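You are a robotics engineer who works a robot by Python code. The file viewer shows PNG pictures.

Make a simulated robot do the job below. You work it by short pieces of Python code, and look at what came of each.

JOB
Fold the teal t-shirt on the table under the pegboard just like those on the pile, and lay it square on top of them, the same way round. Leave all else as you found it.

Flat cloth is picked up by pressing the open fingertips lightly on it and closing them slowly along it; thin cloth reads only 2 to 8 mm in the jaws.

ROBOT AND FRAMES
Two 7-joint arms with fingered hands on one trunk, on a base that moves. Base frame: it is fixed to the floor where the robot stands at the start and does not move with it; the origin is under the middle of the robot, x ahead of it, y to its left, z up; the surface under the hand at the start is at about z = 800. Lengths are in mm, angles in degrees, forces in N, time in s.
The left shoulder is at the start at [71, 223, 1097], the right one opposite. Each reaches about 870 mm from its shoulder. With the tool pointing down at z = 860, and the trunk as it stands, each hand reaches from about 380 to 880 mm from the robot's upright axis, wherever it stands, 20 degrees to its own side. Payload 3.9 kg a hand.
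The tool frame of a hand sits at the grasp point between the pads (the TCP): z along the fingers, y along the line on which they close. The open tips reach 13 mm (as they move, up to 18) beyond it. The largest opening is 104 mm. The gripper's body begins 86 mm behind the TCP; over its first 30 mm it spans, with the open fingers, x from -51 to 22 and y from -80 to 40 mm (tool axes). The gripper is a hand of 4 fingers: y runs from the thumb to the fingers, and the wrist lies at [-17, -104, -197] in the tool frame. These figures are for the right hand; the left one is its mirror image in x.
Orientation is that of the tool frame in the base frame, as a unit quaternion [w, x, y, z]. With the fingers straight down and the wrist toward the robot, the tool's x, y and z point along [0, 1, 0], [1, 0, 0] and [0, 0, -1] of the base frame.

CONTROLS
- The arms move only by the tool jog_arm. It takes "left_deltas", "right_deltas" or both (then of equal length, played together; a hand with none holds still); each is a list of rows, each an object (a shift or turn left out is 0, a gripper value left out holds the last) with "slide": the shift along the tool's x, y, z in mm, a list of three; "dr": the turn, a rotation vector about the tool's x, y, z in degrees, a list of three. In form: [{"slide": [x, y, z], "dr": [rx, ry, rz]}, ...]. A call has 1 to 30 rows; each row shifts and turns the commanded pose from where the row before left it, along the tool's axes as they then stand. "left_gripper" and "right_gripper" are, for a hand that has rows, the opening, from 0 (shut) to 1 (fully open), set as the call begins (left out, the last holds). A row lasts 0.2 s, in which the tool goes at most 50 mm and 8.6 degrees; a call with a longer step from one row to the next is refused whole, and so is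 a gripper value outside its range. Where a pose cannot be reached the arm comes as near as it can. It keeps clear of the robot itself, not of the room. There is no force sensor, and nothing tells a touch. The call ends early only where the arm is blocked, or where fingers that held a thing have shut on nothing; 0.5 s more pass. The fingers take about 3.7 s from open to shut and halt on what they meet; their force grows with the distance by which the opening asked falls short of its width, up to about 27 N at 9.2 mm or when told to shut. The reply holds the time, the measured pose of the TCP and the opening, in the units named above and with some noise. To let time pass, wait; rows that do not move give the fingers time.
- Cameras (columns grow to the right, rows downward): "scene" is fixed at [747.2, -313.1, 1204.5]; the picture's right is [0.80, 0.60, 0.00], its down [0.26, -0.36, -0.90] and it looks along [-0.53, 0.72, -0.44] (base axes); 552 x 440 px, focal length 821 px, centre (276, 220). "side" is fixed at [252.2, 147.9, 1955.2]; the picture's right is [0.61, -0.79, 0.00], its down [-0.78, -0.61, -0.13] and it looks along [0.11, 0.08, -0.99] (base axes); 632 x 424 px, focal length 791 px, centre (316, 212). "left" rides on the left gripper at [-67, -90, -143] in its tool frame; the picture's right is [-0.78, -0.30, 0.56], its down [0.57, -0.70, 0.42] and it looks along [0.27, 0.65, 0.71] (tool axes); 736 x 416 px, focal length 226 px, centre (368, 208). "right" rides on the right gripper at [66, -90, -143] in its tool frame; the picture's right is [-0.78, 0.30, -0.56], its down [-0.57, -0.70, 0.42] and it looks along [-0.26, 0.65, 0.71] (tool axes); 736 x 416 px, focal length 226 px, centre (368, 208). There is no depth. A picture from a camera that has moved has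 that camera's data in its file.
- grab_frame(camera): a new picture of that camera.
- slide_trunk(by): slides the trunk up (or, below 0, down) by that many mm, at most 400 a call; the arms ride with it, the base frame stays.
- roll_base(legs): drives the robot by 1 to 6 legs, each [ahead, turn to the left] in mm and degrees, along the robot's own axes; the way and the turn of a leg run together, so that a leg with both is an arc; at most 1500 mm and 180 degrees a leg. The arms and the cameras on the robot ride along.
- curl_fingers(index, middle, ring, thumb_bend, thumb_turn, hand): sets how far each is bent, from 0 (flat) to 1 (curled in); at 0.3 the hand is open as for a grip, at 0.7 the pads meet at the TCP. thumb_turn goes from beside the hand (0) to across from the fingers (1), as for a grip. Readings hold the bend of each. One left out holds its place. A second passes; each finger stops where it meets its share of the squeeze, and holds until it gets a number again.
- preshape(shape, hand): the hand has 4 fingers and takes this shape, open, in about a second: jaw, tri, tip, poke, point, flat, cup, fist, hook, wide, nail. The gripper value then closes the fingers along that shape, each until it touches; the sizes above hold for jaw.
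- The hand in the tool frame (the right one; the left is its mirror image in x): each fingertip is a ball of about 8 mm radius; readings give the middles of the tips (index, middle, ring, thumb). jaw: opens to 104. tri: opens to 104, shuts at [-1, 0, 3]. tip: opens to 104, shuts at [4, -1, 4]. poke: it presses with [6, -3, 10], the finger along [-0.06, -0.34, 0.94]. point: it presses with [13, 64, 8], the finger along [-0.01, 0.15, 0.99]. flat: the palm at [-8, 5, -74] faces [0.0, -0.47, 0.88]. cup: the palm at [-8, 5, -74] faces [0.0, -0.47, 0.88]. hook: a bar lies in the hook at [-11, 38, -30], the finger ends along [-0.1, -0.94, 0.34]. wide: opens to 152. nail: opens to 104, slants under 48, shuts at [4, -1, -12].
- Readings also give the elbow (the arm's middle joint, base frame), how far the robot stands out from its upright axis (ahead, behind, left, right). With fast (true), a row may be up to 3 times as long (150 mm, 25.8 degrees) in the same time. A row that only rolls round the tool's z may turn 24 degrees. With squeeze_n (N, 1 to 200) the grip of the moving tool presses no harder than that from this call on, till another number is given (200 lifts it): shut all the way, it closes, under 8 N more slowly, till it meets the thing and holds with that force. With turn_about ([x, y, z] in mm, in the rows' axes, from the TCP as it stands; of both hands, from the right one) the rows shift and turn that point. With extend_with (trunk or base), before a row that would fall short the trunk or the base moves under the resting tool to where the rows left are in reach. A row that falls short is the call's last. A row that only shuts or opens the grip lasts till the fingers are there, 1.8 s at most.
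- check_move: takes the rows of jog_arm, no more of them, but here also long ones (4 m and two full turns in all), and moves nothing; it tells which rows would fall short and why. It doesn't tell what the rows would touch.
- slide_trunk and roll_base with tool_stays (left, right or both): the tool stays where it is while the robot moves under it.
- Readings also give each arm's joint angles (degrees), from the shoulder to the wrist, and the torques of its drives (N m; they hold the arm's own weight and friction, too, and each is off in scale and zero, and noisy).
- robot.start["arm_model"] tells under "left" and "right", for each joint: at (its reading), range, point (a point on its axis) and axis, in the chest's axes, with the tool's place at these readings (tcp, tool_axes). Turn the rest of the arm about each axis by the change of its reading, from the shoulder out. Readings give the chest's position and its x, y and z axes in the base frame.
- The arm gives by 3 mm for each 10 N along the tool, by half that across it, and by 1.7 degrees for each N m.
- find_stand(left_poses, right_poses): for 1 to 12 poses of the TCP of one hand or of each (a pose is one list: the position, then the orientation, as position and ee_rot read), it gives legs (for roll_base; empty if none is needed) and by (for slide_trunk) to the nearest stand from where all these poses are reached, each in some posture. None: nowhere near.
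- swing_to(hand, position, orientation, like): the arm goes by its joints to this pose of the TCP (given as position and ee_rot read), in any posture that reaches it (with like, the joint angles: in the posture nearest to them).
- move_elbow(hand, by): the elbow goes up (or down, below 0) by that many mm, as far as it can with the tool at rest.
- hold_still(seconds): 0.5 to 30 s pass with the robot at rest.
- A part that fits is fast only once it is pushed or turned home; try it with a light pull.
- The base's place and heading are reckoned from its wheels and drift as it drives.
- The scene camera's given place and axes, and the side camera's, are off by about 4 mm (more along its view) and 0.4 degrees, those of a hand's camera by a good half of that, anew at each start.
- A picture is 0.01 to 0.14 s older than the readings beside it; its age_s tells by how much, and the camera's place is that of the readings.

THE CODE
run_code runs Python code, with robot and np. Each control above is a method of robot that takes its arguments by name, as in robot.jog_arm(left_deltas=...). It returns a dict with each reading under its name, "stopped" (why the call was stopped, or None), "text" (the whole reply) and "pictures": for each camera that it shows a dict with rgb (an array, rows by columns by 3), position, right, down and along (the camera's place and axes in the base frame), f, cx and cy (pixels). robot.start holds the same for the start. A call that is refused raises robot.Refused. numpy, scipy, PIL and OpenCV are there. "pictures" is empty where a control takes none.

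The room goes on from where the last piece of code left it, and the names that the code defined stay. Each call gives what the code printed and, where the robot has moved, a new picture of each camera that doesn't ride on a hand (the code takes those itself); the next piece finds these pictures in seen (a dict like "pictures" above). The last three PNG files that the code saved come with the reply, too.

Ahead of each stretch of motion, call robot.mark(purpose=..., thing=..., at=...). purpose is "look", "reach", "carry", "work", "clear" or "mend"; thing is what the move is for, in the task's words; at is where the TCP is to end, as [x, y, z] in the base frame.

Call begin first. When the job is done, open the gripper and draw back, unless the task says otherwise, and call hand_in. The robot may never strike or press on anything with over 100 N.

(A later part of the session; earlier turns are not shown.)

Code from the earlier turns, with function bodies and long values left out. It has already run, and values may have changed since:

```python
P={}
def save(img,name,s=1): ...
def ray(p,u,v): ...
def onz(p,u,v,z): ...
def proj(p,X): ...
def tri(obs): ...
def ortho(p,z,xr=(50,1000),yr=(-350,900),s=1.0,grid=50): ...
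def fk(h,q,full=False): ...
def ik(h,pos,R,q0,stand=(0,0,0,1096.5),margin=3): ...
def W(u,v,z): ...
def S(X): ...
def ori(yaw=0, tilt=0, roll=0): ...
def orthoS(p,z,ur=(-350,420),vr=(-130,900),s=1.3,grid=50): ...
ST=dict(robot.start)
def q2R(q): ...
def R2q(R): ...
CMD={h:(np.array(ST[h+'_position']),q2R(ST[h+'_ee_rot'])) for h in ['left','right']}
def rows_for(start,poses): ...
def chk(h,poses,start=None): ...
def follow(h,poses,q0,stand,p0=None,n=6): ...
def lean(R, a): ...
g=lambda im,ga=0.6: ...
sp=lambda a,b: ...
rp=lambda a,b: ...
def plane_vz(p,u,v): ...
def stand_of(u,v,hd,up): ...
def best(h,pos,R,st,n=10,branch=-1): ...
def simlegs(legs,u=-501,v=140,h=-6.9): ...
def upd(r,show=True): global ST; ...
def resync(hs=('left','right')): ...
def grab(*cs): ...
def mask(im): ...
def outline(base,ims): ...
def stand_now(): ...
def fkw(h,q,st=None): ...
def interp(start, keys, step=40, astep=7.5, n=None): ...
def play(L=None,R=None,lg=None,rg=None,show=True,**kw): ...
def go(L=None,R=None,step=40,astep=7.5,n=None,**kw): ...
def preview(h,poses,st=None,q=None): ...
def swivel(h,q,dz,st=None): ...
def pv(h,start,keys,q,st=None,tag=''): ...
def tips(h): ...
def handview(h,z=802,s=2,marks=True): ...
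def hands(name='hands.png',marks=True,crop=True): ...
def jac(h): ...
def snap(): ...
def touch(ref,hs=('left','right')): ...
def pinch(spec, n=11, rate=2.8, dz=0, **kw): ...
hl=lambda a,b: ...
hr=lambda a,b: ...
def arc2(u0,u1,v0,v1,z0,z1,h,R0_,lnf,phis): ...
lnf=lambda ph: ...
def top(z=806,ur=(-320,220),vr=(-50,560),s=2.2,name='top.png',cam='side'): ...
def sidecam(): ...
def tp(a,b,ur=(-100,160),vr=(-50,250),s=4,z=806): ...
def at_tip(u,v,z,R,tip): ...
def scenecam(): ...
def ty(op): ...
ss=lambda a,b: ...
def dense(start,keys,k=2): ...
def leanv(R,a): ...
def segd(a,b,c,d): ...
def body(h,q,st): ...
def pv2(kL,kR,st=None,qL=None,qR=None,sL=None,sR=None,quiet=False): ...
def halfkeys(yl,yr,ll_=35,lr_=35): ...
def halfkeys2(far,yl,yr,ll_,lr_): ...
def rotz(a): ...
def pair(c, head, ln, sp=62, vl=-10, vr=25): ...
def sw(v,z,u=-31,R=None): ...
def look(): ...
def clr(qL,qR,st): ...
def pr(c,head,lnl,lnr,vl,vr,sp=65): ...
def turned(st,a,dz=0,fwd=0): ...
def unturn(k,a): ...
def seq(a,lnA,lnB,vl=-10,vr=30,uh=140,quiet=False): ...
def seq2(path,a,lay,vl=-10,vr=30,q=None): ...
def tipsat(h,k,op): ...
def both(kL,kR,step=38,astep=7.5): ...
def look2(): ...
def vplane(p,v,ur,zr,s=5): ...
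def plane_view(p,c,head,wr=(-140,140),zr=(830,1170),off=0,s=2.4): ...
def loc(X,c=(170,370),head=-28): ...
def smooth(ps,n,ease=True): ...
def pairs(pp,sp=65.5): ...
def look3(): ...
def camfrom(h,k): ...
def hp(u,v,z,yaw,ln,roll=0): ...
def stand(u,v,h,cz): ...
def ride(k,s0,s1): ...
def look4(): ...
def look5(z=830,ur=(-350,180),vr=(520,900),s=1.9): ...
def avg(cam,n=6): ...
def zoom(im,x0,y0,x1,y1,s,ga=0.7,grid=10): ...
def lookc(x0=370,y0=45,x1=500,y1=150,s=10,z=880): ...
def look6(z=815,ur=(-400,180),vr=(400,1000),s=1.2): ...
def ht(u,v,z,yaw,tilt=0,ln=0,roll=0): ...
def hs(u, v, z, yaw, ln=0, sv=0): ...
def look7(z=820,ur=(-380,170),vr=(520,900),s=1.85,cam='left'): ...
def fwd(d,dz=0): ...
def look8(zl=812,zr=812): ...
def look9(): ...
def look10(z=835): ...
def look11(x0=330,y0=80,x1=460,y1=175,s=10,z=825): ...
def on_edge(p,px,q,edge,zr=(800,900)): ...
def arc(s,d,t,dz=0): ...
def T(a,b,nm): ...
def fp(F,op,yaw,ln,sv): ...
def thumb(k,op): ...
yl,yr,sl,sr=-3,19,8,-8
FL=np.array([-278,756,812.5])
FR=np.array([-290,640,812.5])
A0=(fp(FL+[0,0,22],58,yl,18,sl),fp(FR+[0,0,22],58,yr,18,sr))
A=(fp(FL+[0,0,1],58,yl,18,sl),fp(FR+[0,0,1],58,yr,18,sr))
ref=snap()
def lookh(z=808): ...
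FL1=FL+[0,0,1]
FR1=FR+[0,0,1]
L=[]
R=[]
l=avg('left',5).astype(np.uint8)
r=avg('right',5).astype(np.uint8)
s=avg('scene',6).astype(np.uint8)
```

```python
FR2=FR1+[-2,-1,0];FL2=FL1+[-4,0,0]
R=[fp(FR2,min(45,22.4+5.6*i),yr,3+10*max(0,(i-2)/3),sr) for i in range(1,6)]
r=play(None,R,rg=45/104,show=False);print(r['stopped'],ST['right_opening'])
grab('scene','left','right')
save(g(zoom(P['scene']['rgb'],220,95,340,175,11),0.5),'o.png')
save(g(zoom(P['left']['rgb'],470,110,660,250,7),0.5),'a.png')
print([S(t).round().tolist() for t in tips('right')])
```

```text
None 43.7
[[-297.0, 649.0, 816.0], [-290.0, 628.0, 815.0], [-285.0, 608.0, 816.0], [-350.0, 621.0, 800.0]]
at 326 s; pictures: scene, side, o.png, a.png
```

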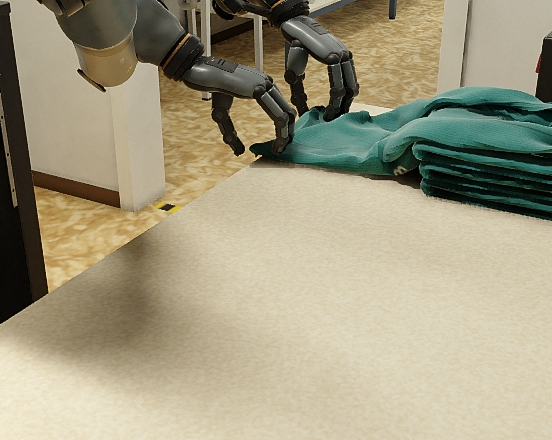

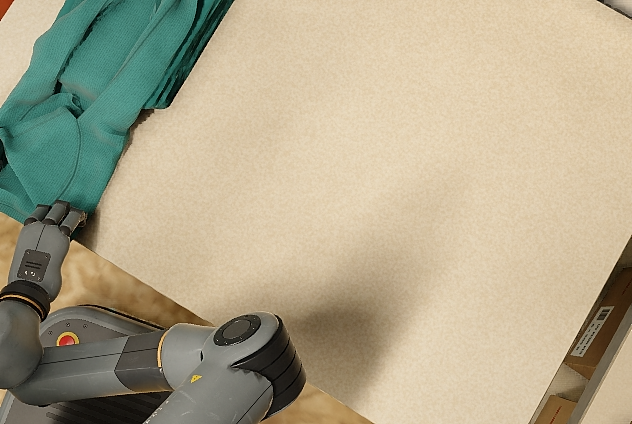

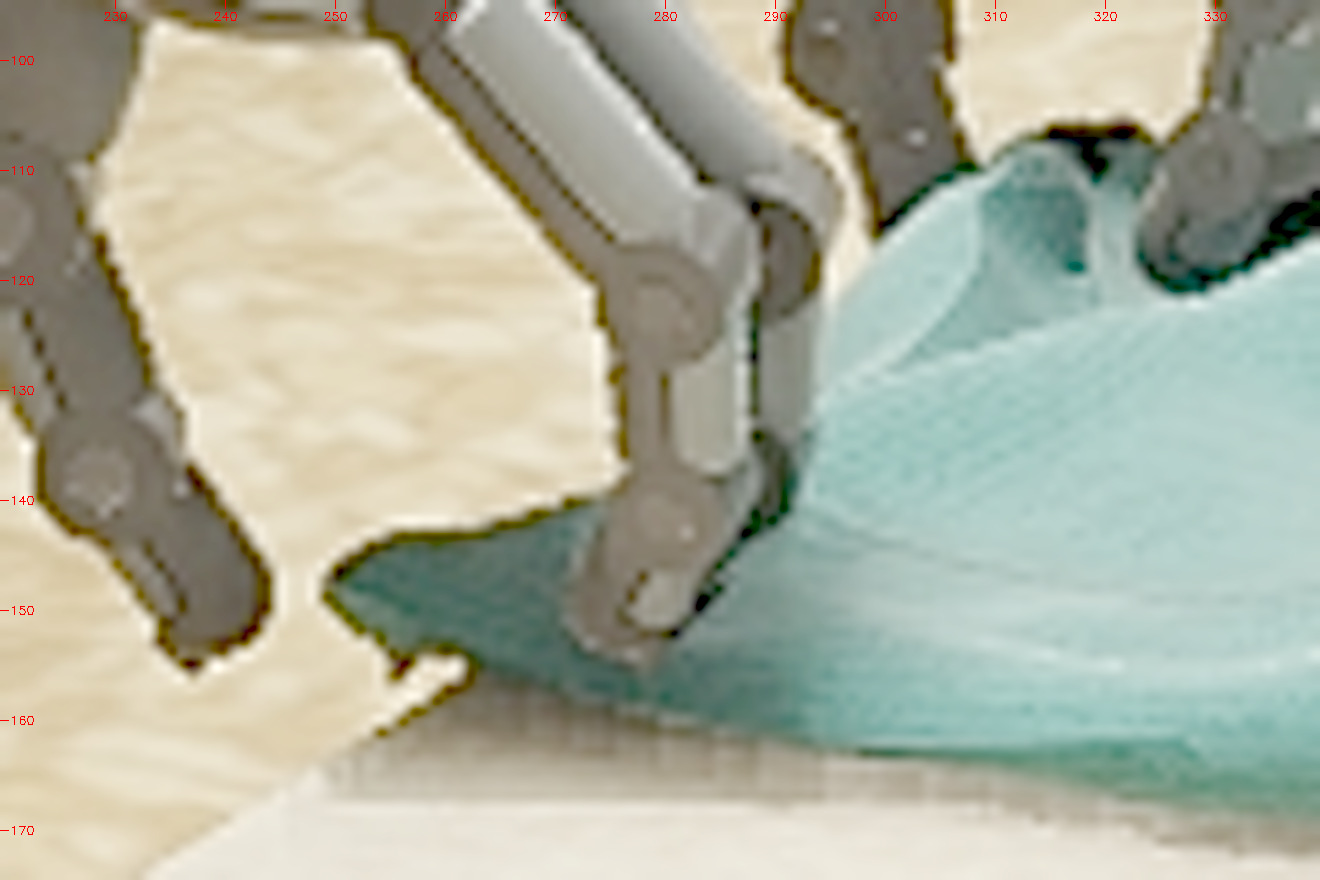

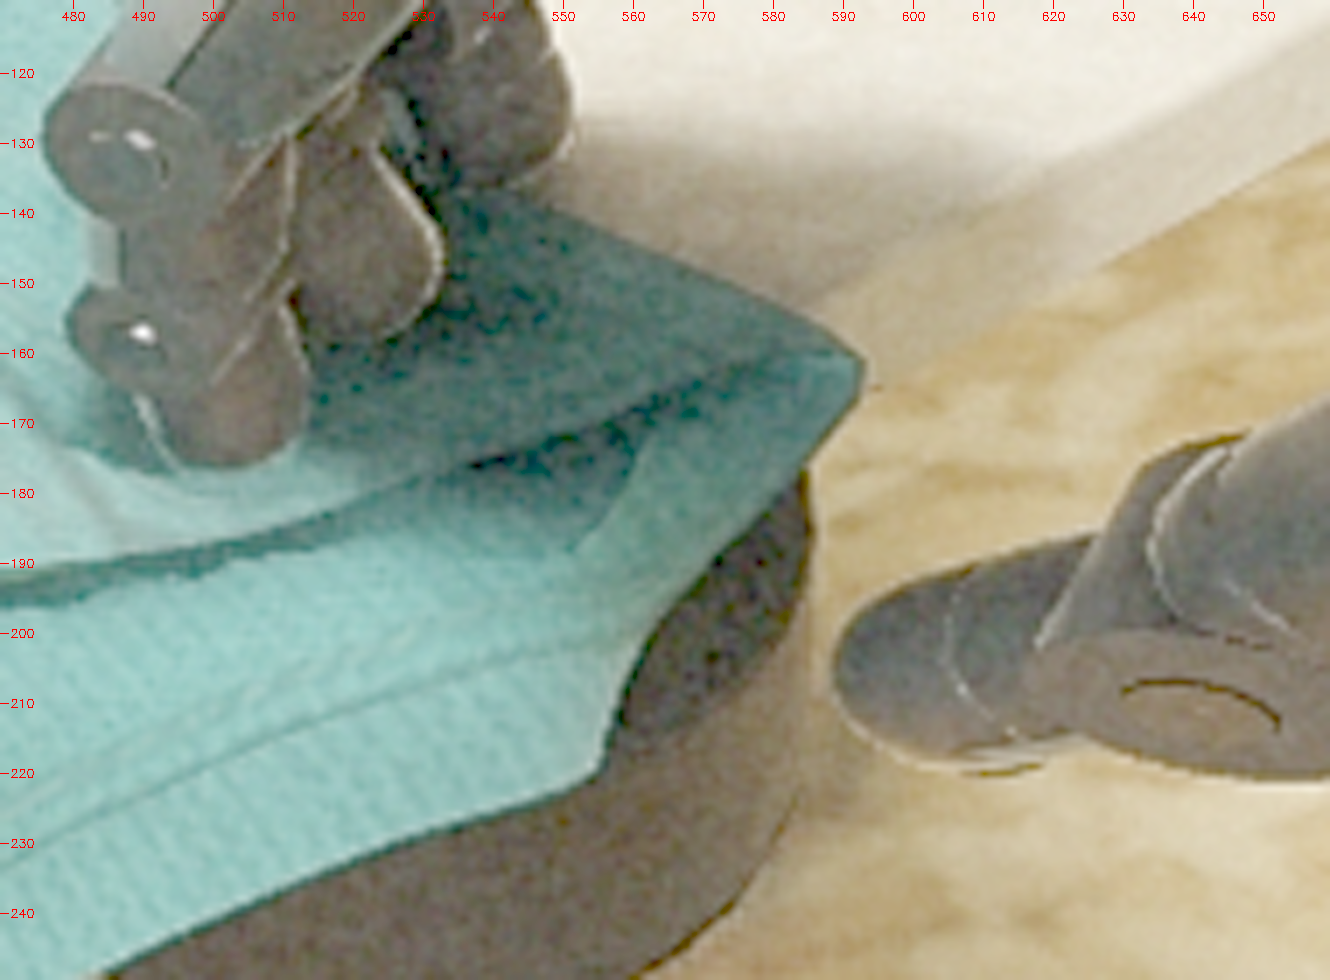

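```python
L=[];R=[]
for i,ln in enumerate([15,15,15,13,10,7,5,4,4],1):
    L.append(fp(FL2,max(0,28.6-5.6*i),yl,min(4,3+i/2),sl));R.append(fp(FR2,max(0,43.7-5.6*i),yr,ln,sr))
r=play(L,R,lg=0,rg=0,show=False,squeeze_n=9)
print(r['stopped']);touch(ref)
lookh()
```

```text
None
left cmd z 816.9 meas [-290.4  755.7  817.8] F [-5.5  0.7  4.7] open 9.8 bend [0.69, 0.68, 0.7, 0.67, 1.0] tipz [3.2, 2.9, 1.1, 1.1]
right cmd z 816.6 meas [-300.6  636.2  818.1] F [-1.6 -2.4  5.6] open 0.0 bend [0.7, 0.7, 0.72, 0.68, 1.0] tipz [5.2, 5.2, 0.9, 3.3]
left [[-281.0, 747.0, 817.0], [-279.0, 766.0, 814.0], [-282.0, 786.0, 813.0], [-298.0, 755.0, 816.0]]
right [[-297.0, 645.0, 814.0], [-291.0, 627.0, 812.0], [-291.0, 609.0, 814.0], [-311.0, 633.0, 814.0]]
at 329 s; pictures: scene, side, a.png, h.png
```

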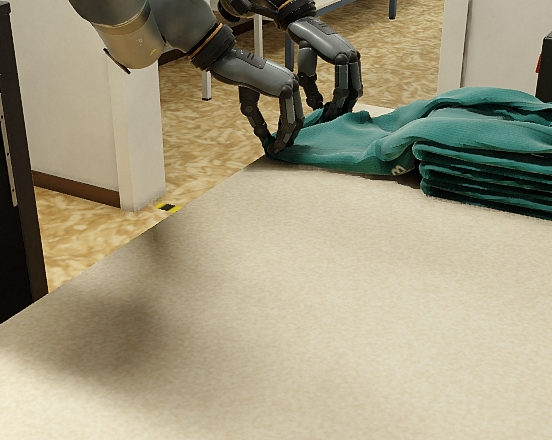

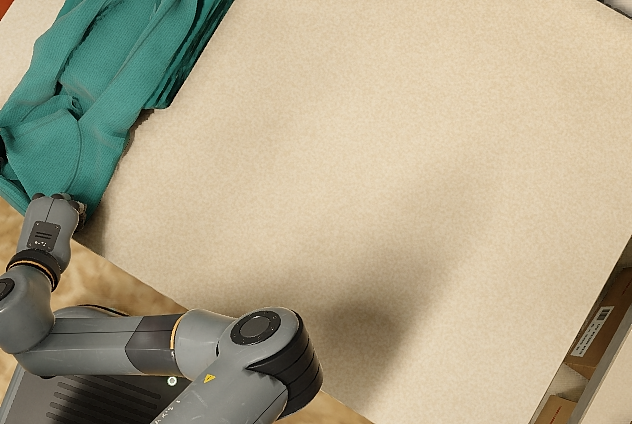

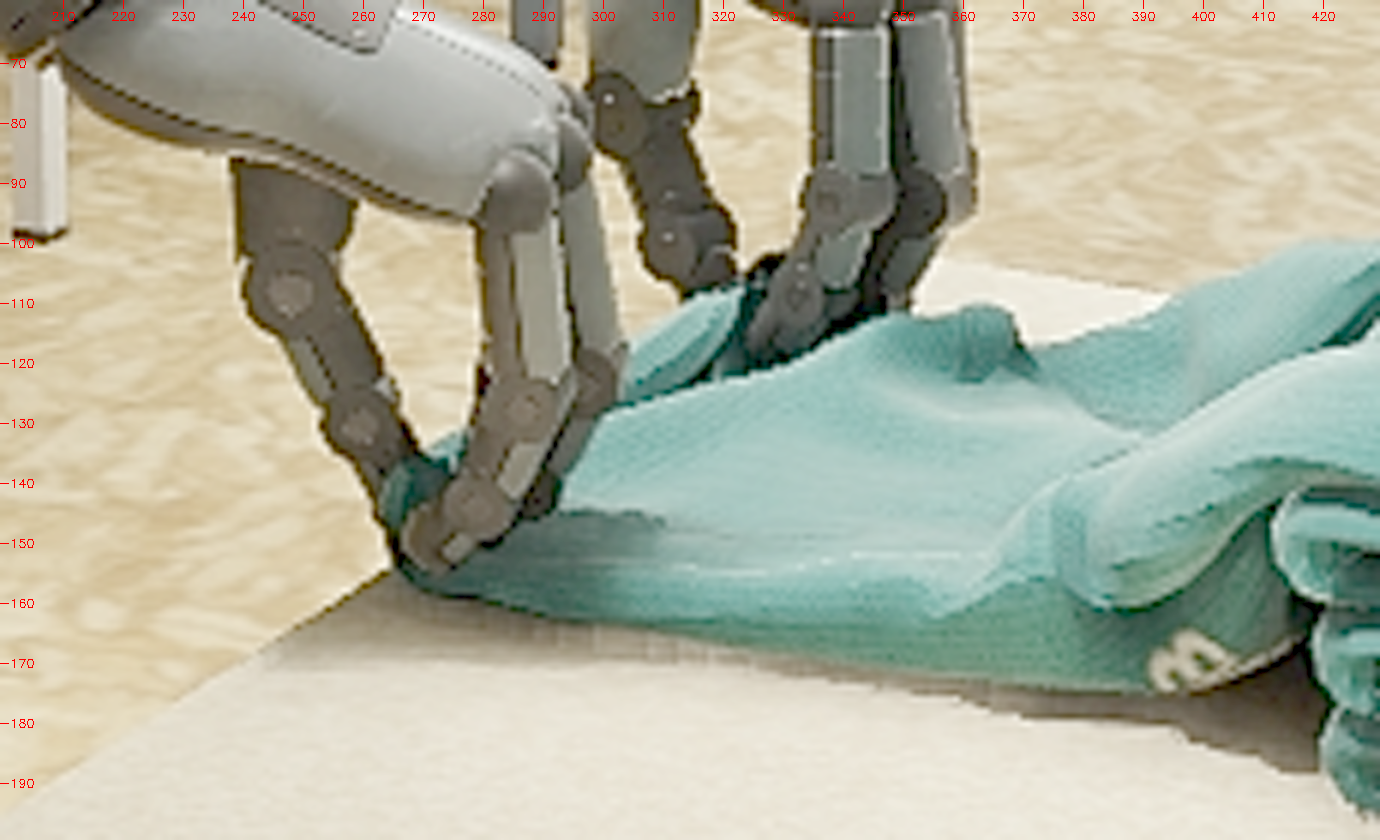

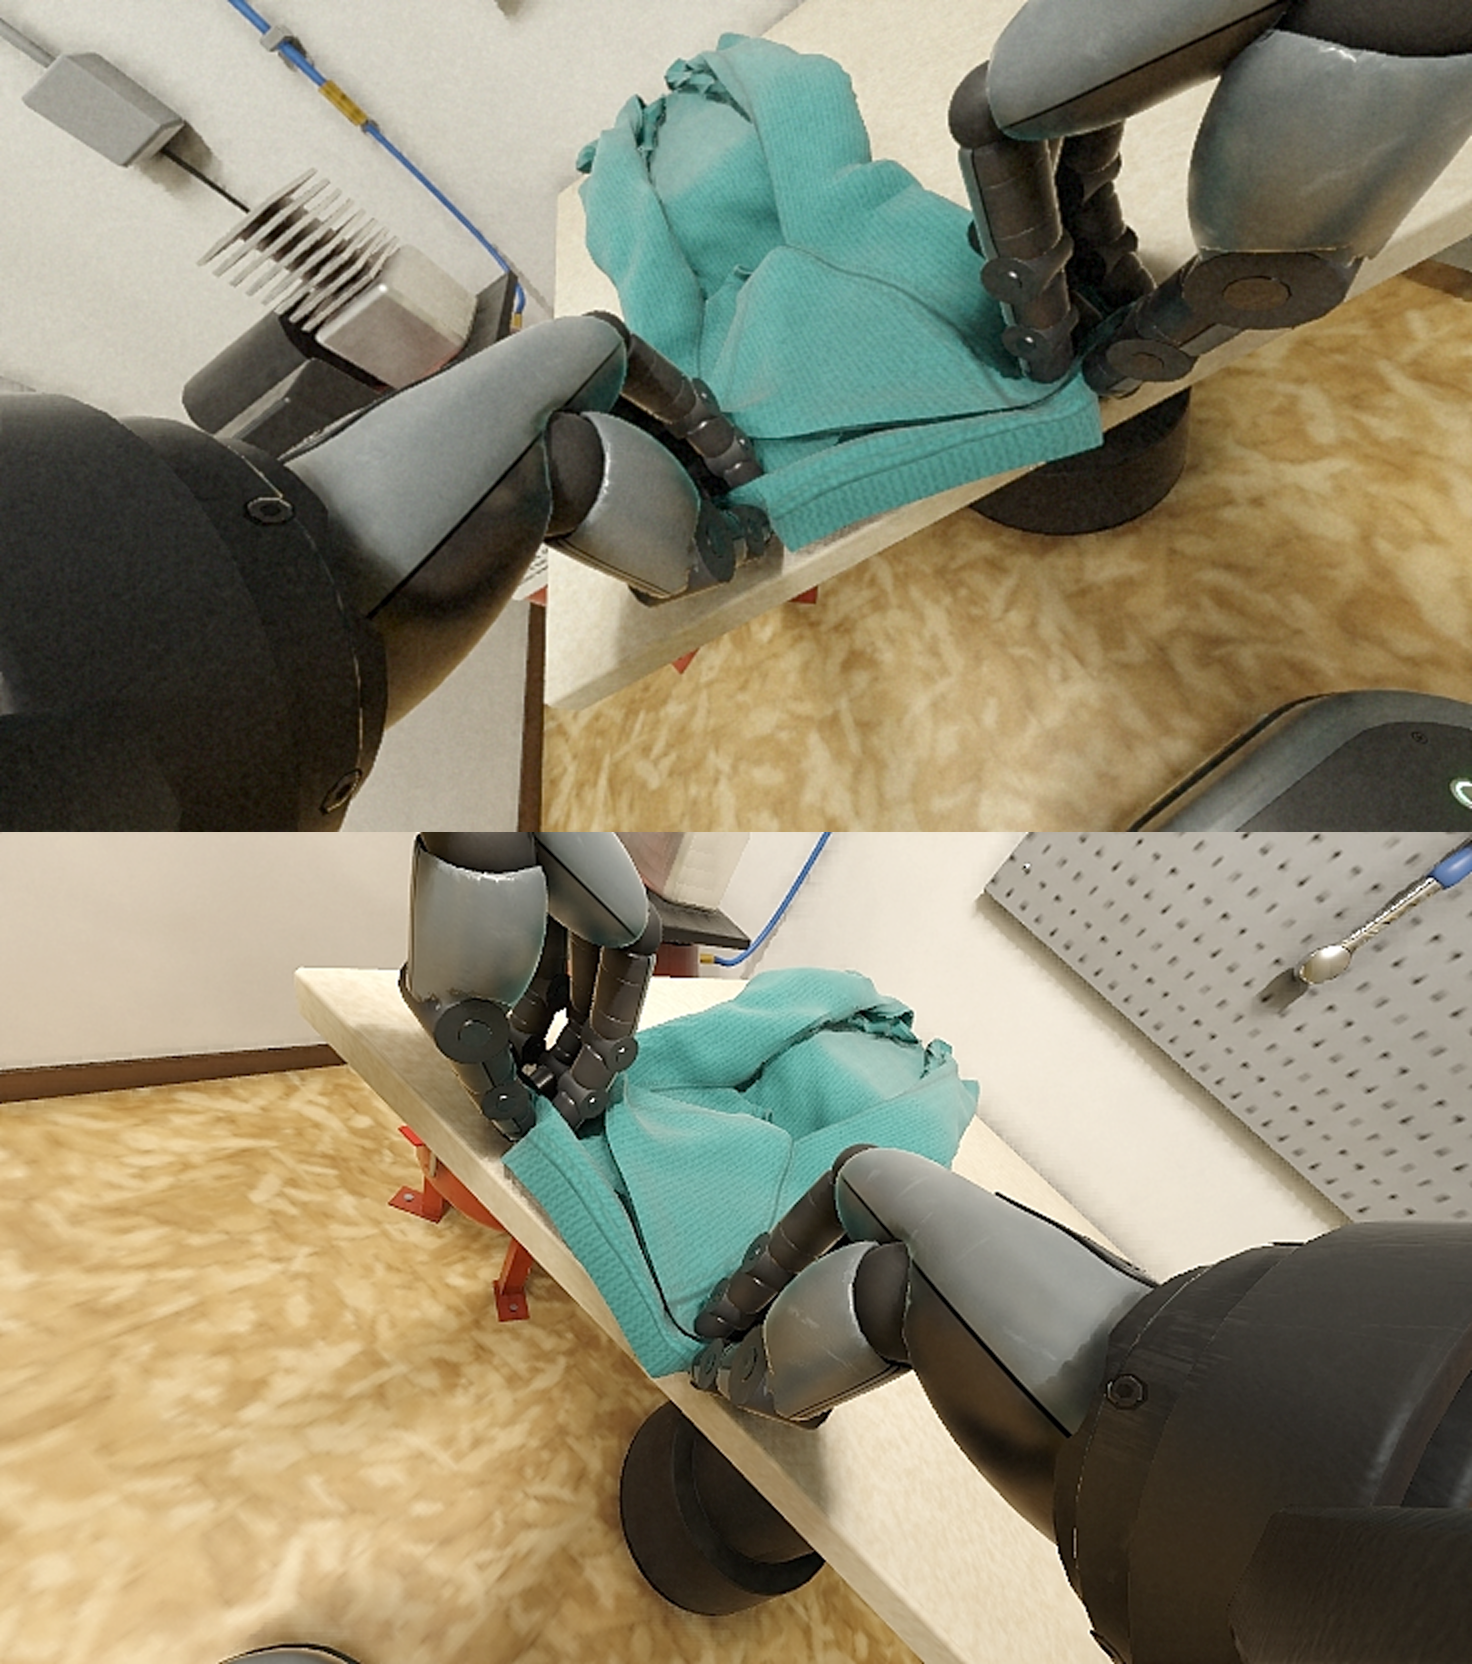

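```python
robot.mark(purpose='work',thing='teal t-shirt (fold the collar half over the hem half)',at=W(75,700,900).tolist())
def pp(u,z,ln,du,vc=696,sep=120,y=(yl,yr),s=(sl,sr)):
    return hs(u+du/2,vc+sep/2,z,y[0],ln,s[0]),hs(u-du/2,vc-sep/2,z,y[1],ln,s[1])
ks=[pp(-293,835,3,10),pp(-280,865,0,9),pp(-255,892,-4,7)]
pv2([k[0] for k in ks],[k[1] for k in ks])
L,R=both([k[0] for k in ks],[k[1] for k in ks],step=14)
r=play(L,R,show=False);print(r['stopped'],ST['left_opening'],ST['right_opening'])
def lookf(x0=230,y0=30,x1=552,y1=215,s=4.5):
    grab('scene','left','right','side')
    save(g(zoom(P['scene']['rgb'],x0,y0,x1,y1,s),0.6),'a.png')
    save(g(np.vstack([handview('left',marks=False),handview('right',marks=False)]),0.8),'h.png')
lookf()
```

```text
[-288.  756.  835.] [-298.  636.  835.] err 0 0 marg (18, 4) (25, 4) clear 29 elL [-615. 1032. 1173.] elR [-288.  257. 1142.] minv 257
[-276.  756.  865.] [-284.  636.  865.] err 0 0 marg (14, 4) (20, 4) clear 30 elL [-598. 1038. 1195.] elR [-279.  246. 1166.] minv 246
[-251.  756.  892.] [-258.  636.  892.] err 0 0 marg (12, 4) (18, 4) clear 31 elL [-571. 1039. 1214.] elR [-271.  234. 1195.] minv 234
None 9.2 0.0
at 331 s; pictures: scene, side, a.png, h.png
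```

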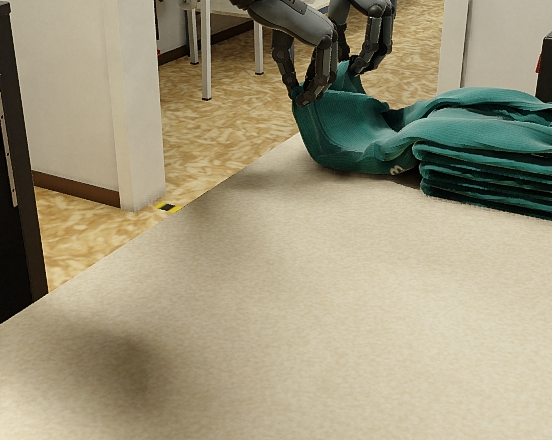

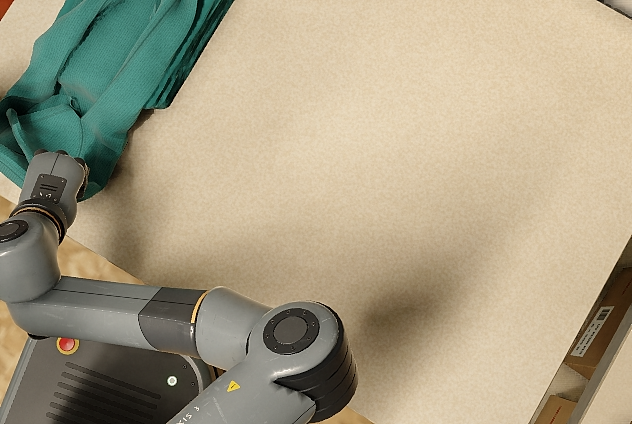

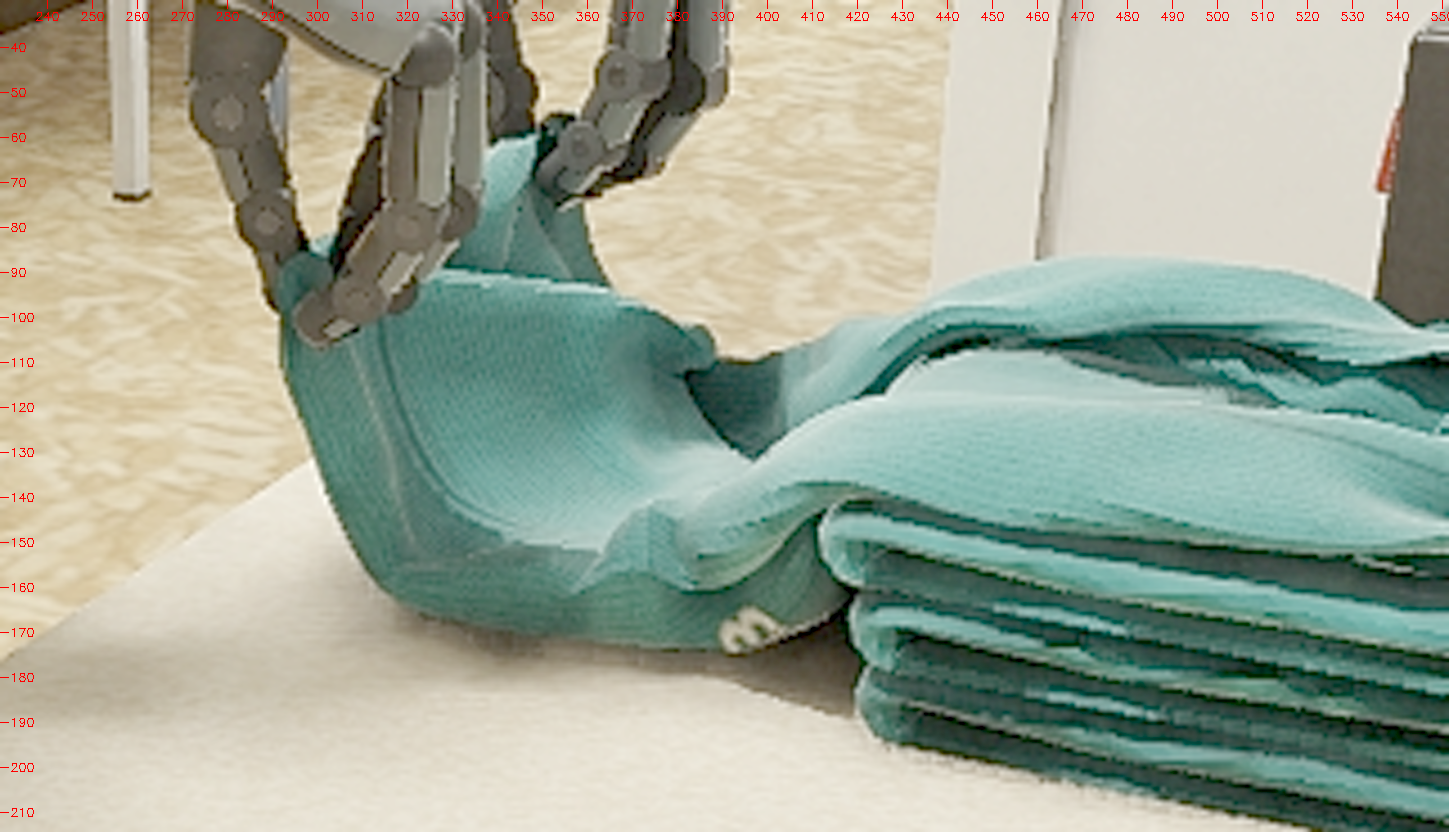

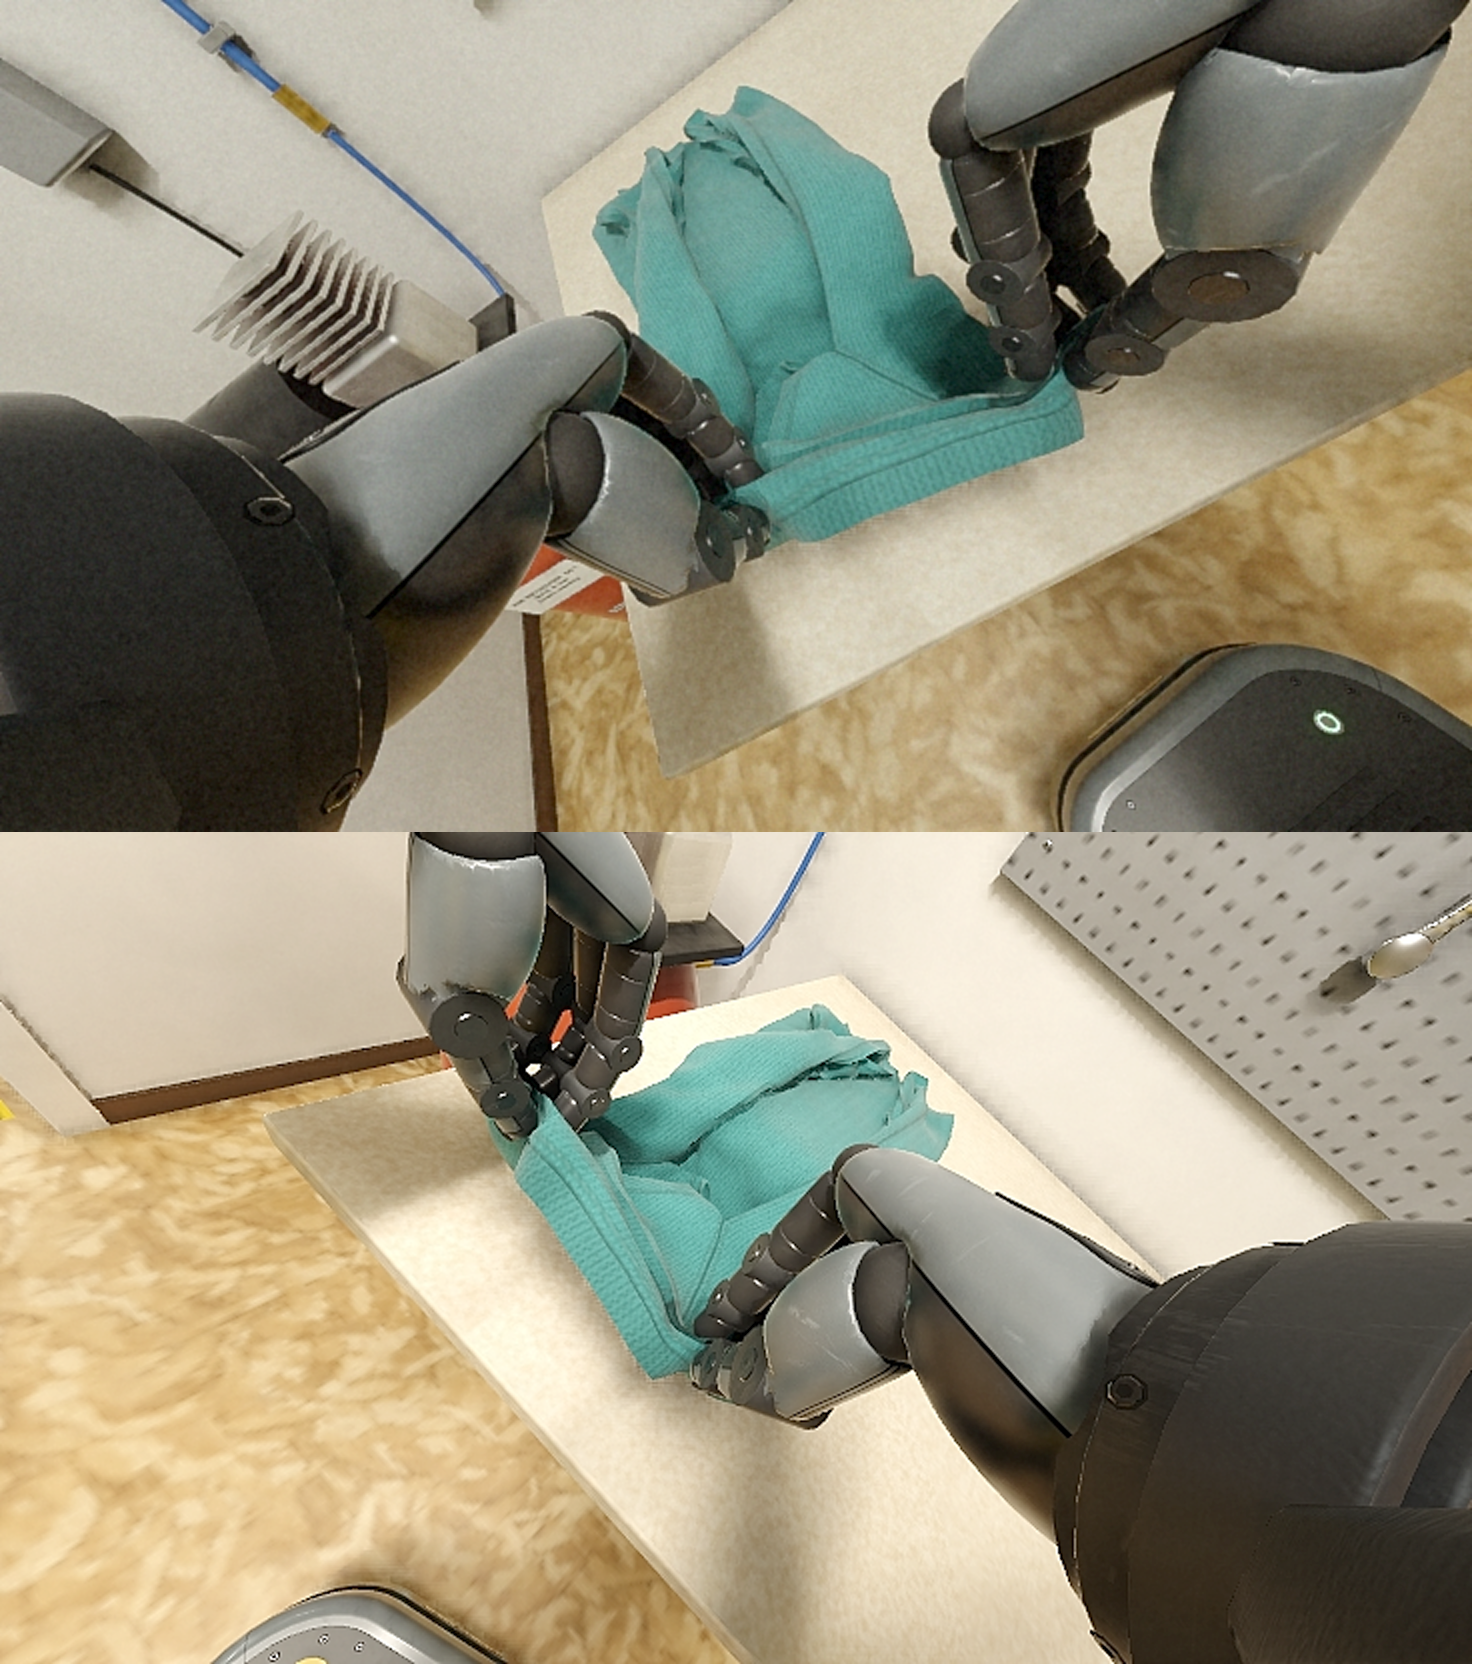

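```python
ks=[pp(-222,922,-6,5),pp(-180,946,-8,2)]
pv2([k[0] for k in ks],[k[1] for k in ks])
L,R=both([k[0] for k in ks],[k[1] for k in ks],step=16)
r=play(L,R,show=False);print(r['stopped'],ST['left_opening'],ST['right_opening'])
lookf()
```

```text
[-219.  756.  922.] [-224.  636.  922.] err 0 0 marg (14, 4) (18, 4) clear 31 elL [-545. 1036. 1229.] elR [-265.  226. 1224.] minv 226
[-179.  756.  946.] [-181.  636.  946.] err 0 0 marg (19, 4) (22, 4) clear 32 elL [-514. 1027. 1237.] elR [-262.  224. 1250.] minv 224
None 9.2 0.0
at 333 s; pictures: scene, side, a.png, h.png
```

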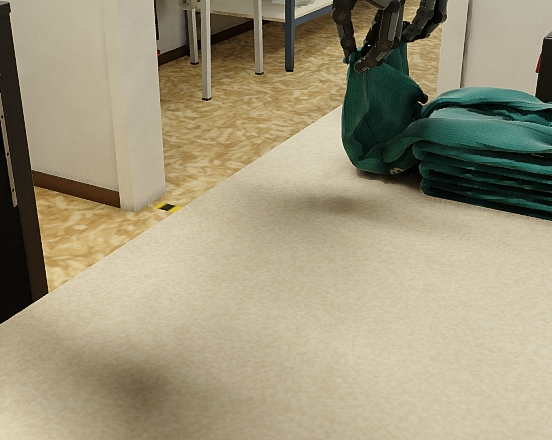

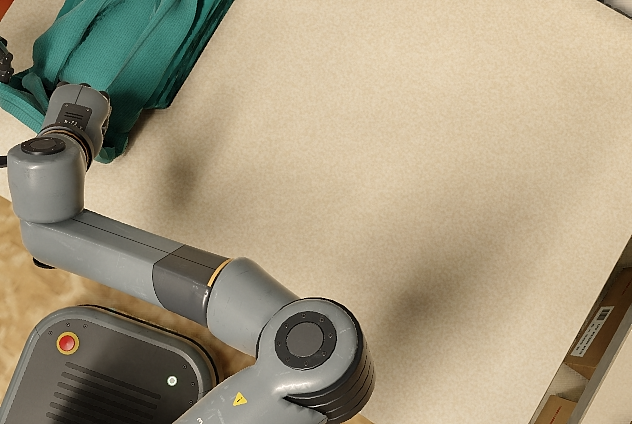

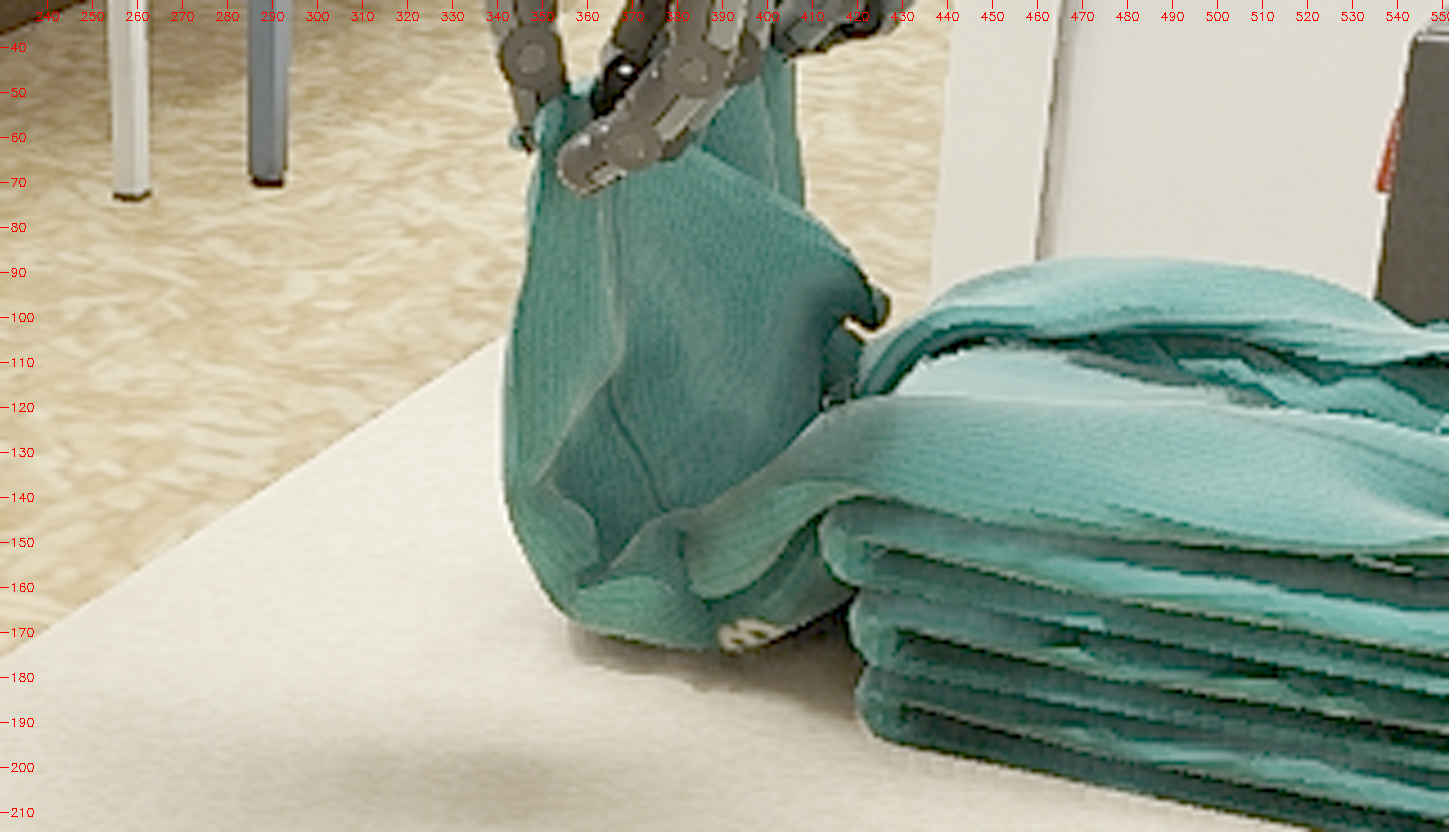

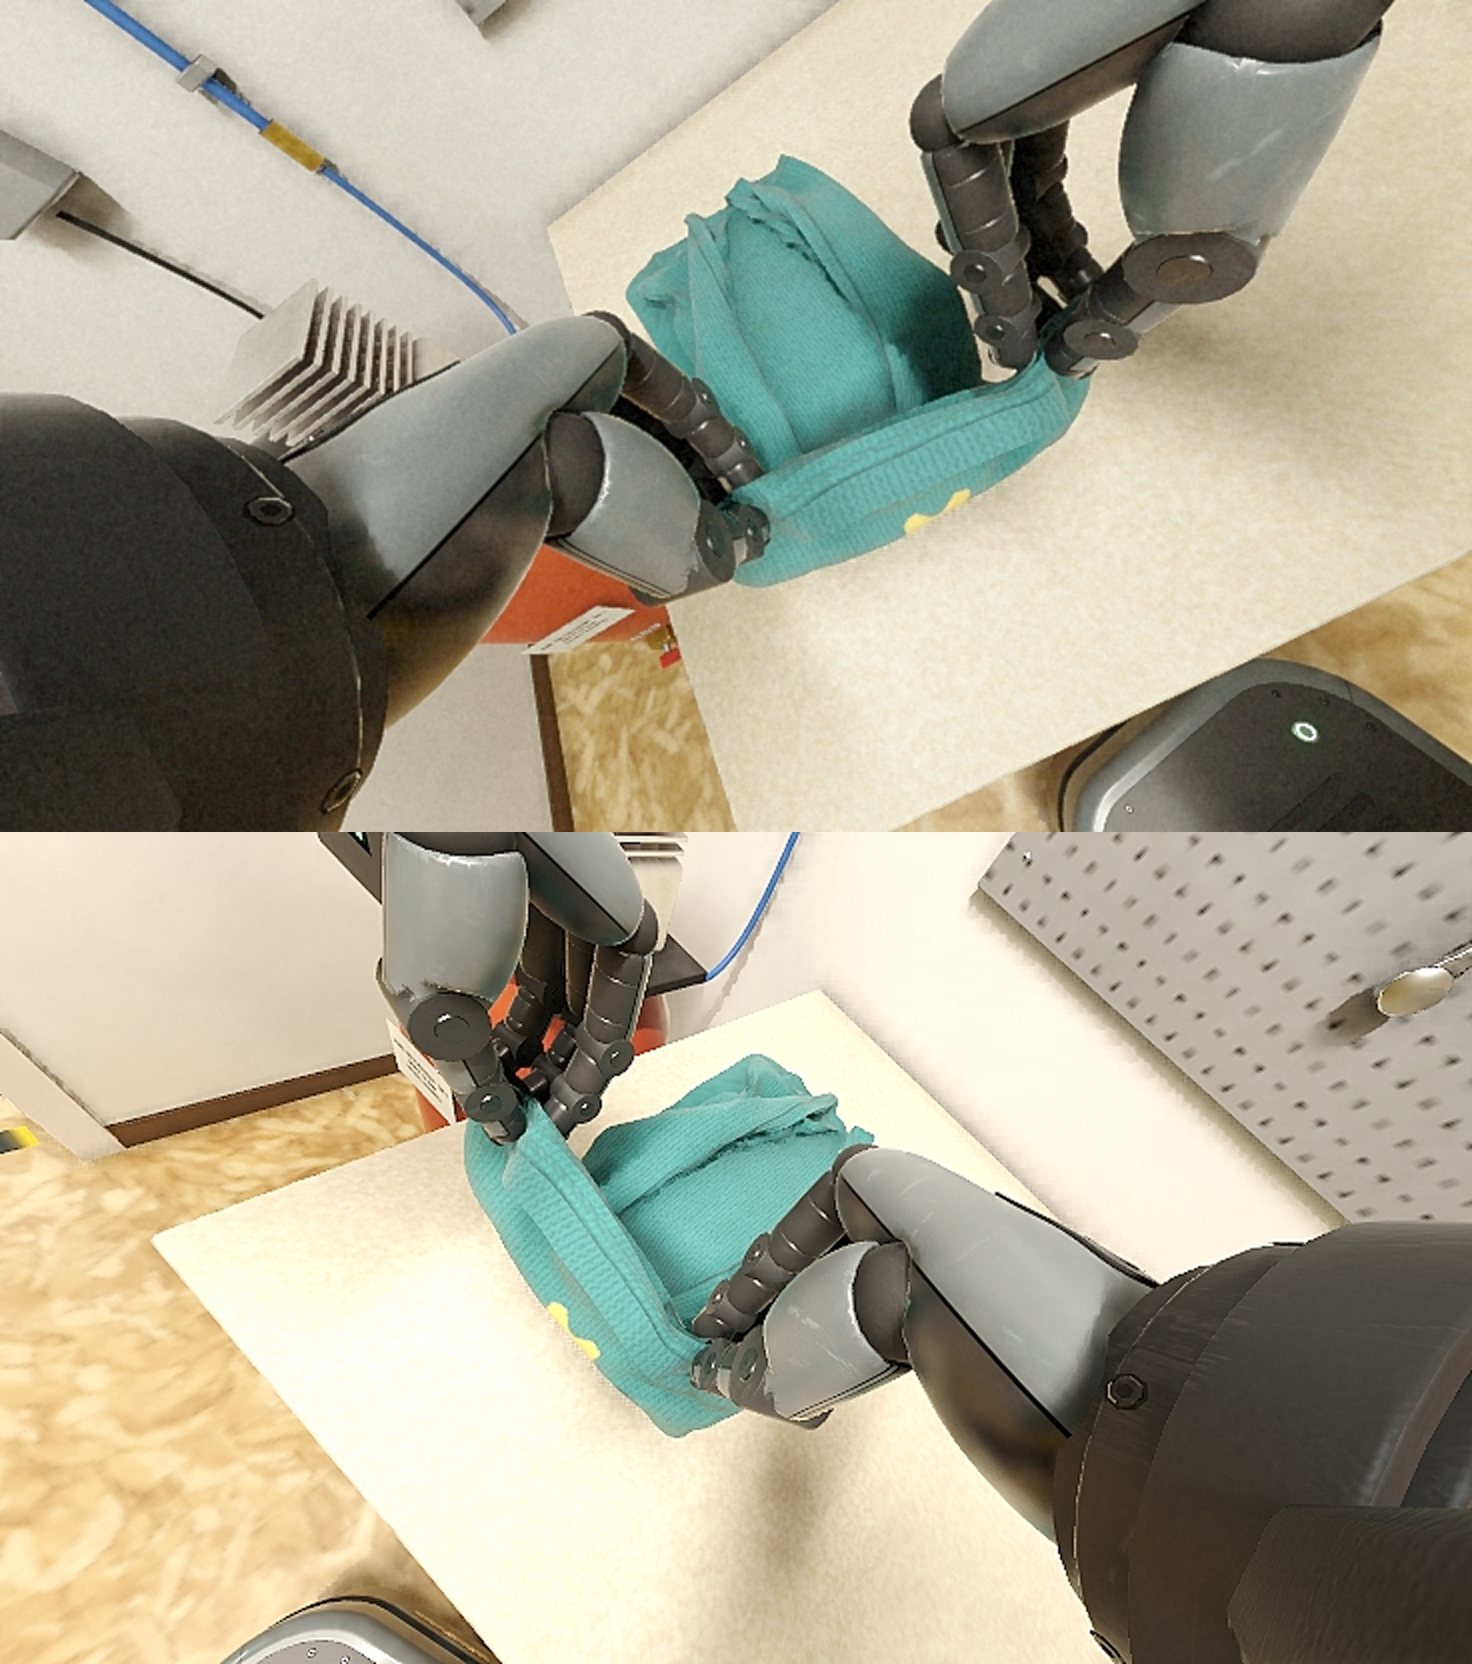

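```python
ks=[pp(-168,966,-10,0)]
L,R=both([k[0] for k in ks],[k[1] for k in ks],step=14)
r=play(L,R,show=False)
r=robot.roll_base(legs=[[140,-2.5]]);upd(r,False);resync()
print(r['stopped'],ST['left_opening'],ST['right_opening'],stand_now(),S(CMD['left'][0]).round(),S(CMD['right'][0]).round())
lookf()
save(g(orthoS(sidecam(),880,(-260,120),(540,860),2.6,20),0.7),'o.png')
```

```text
None 9.0 0.0 (-71.2, 404.7, np.float64(15.195316791993635), 1272.6) [-22. 756. 966.] [-28. 637. 965.]
at 336 s; pictures: scene, side, a.png, h.png, o.png
```

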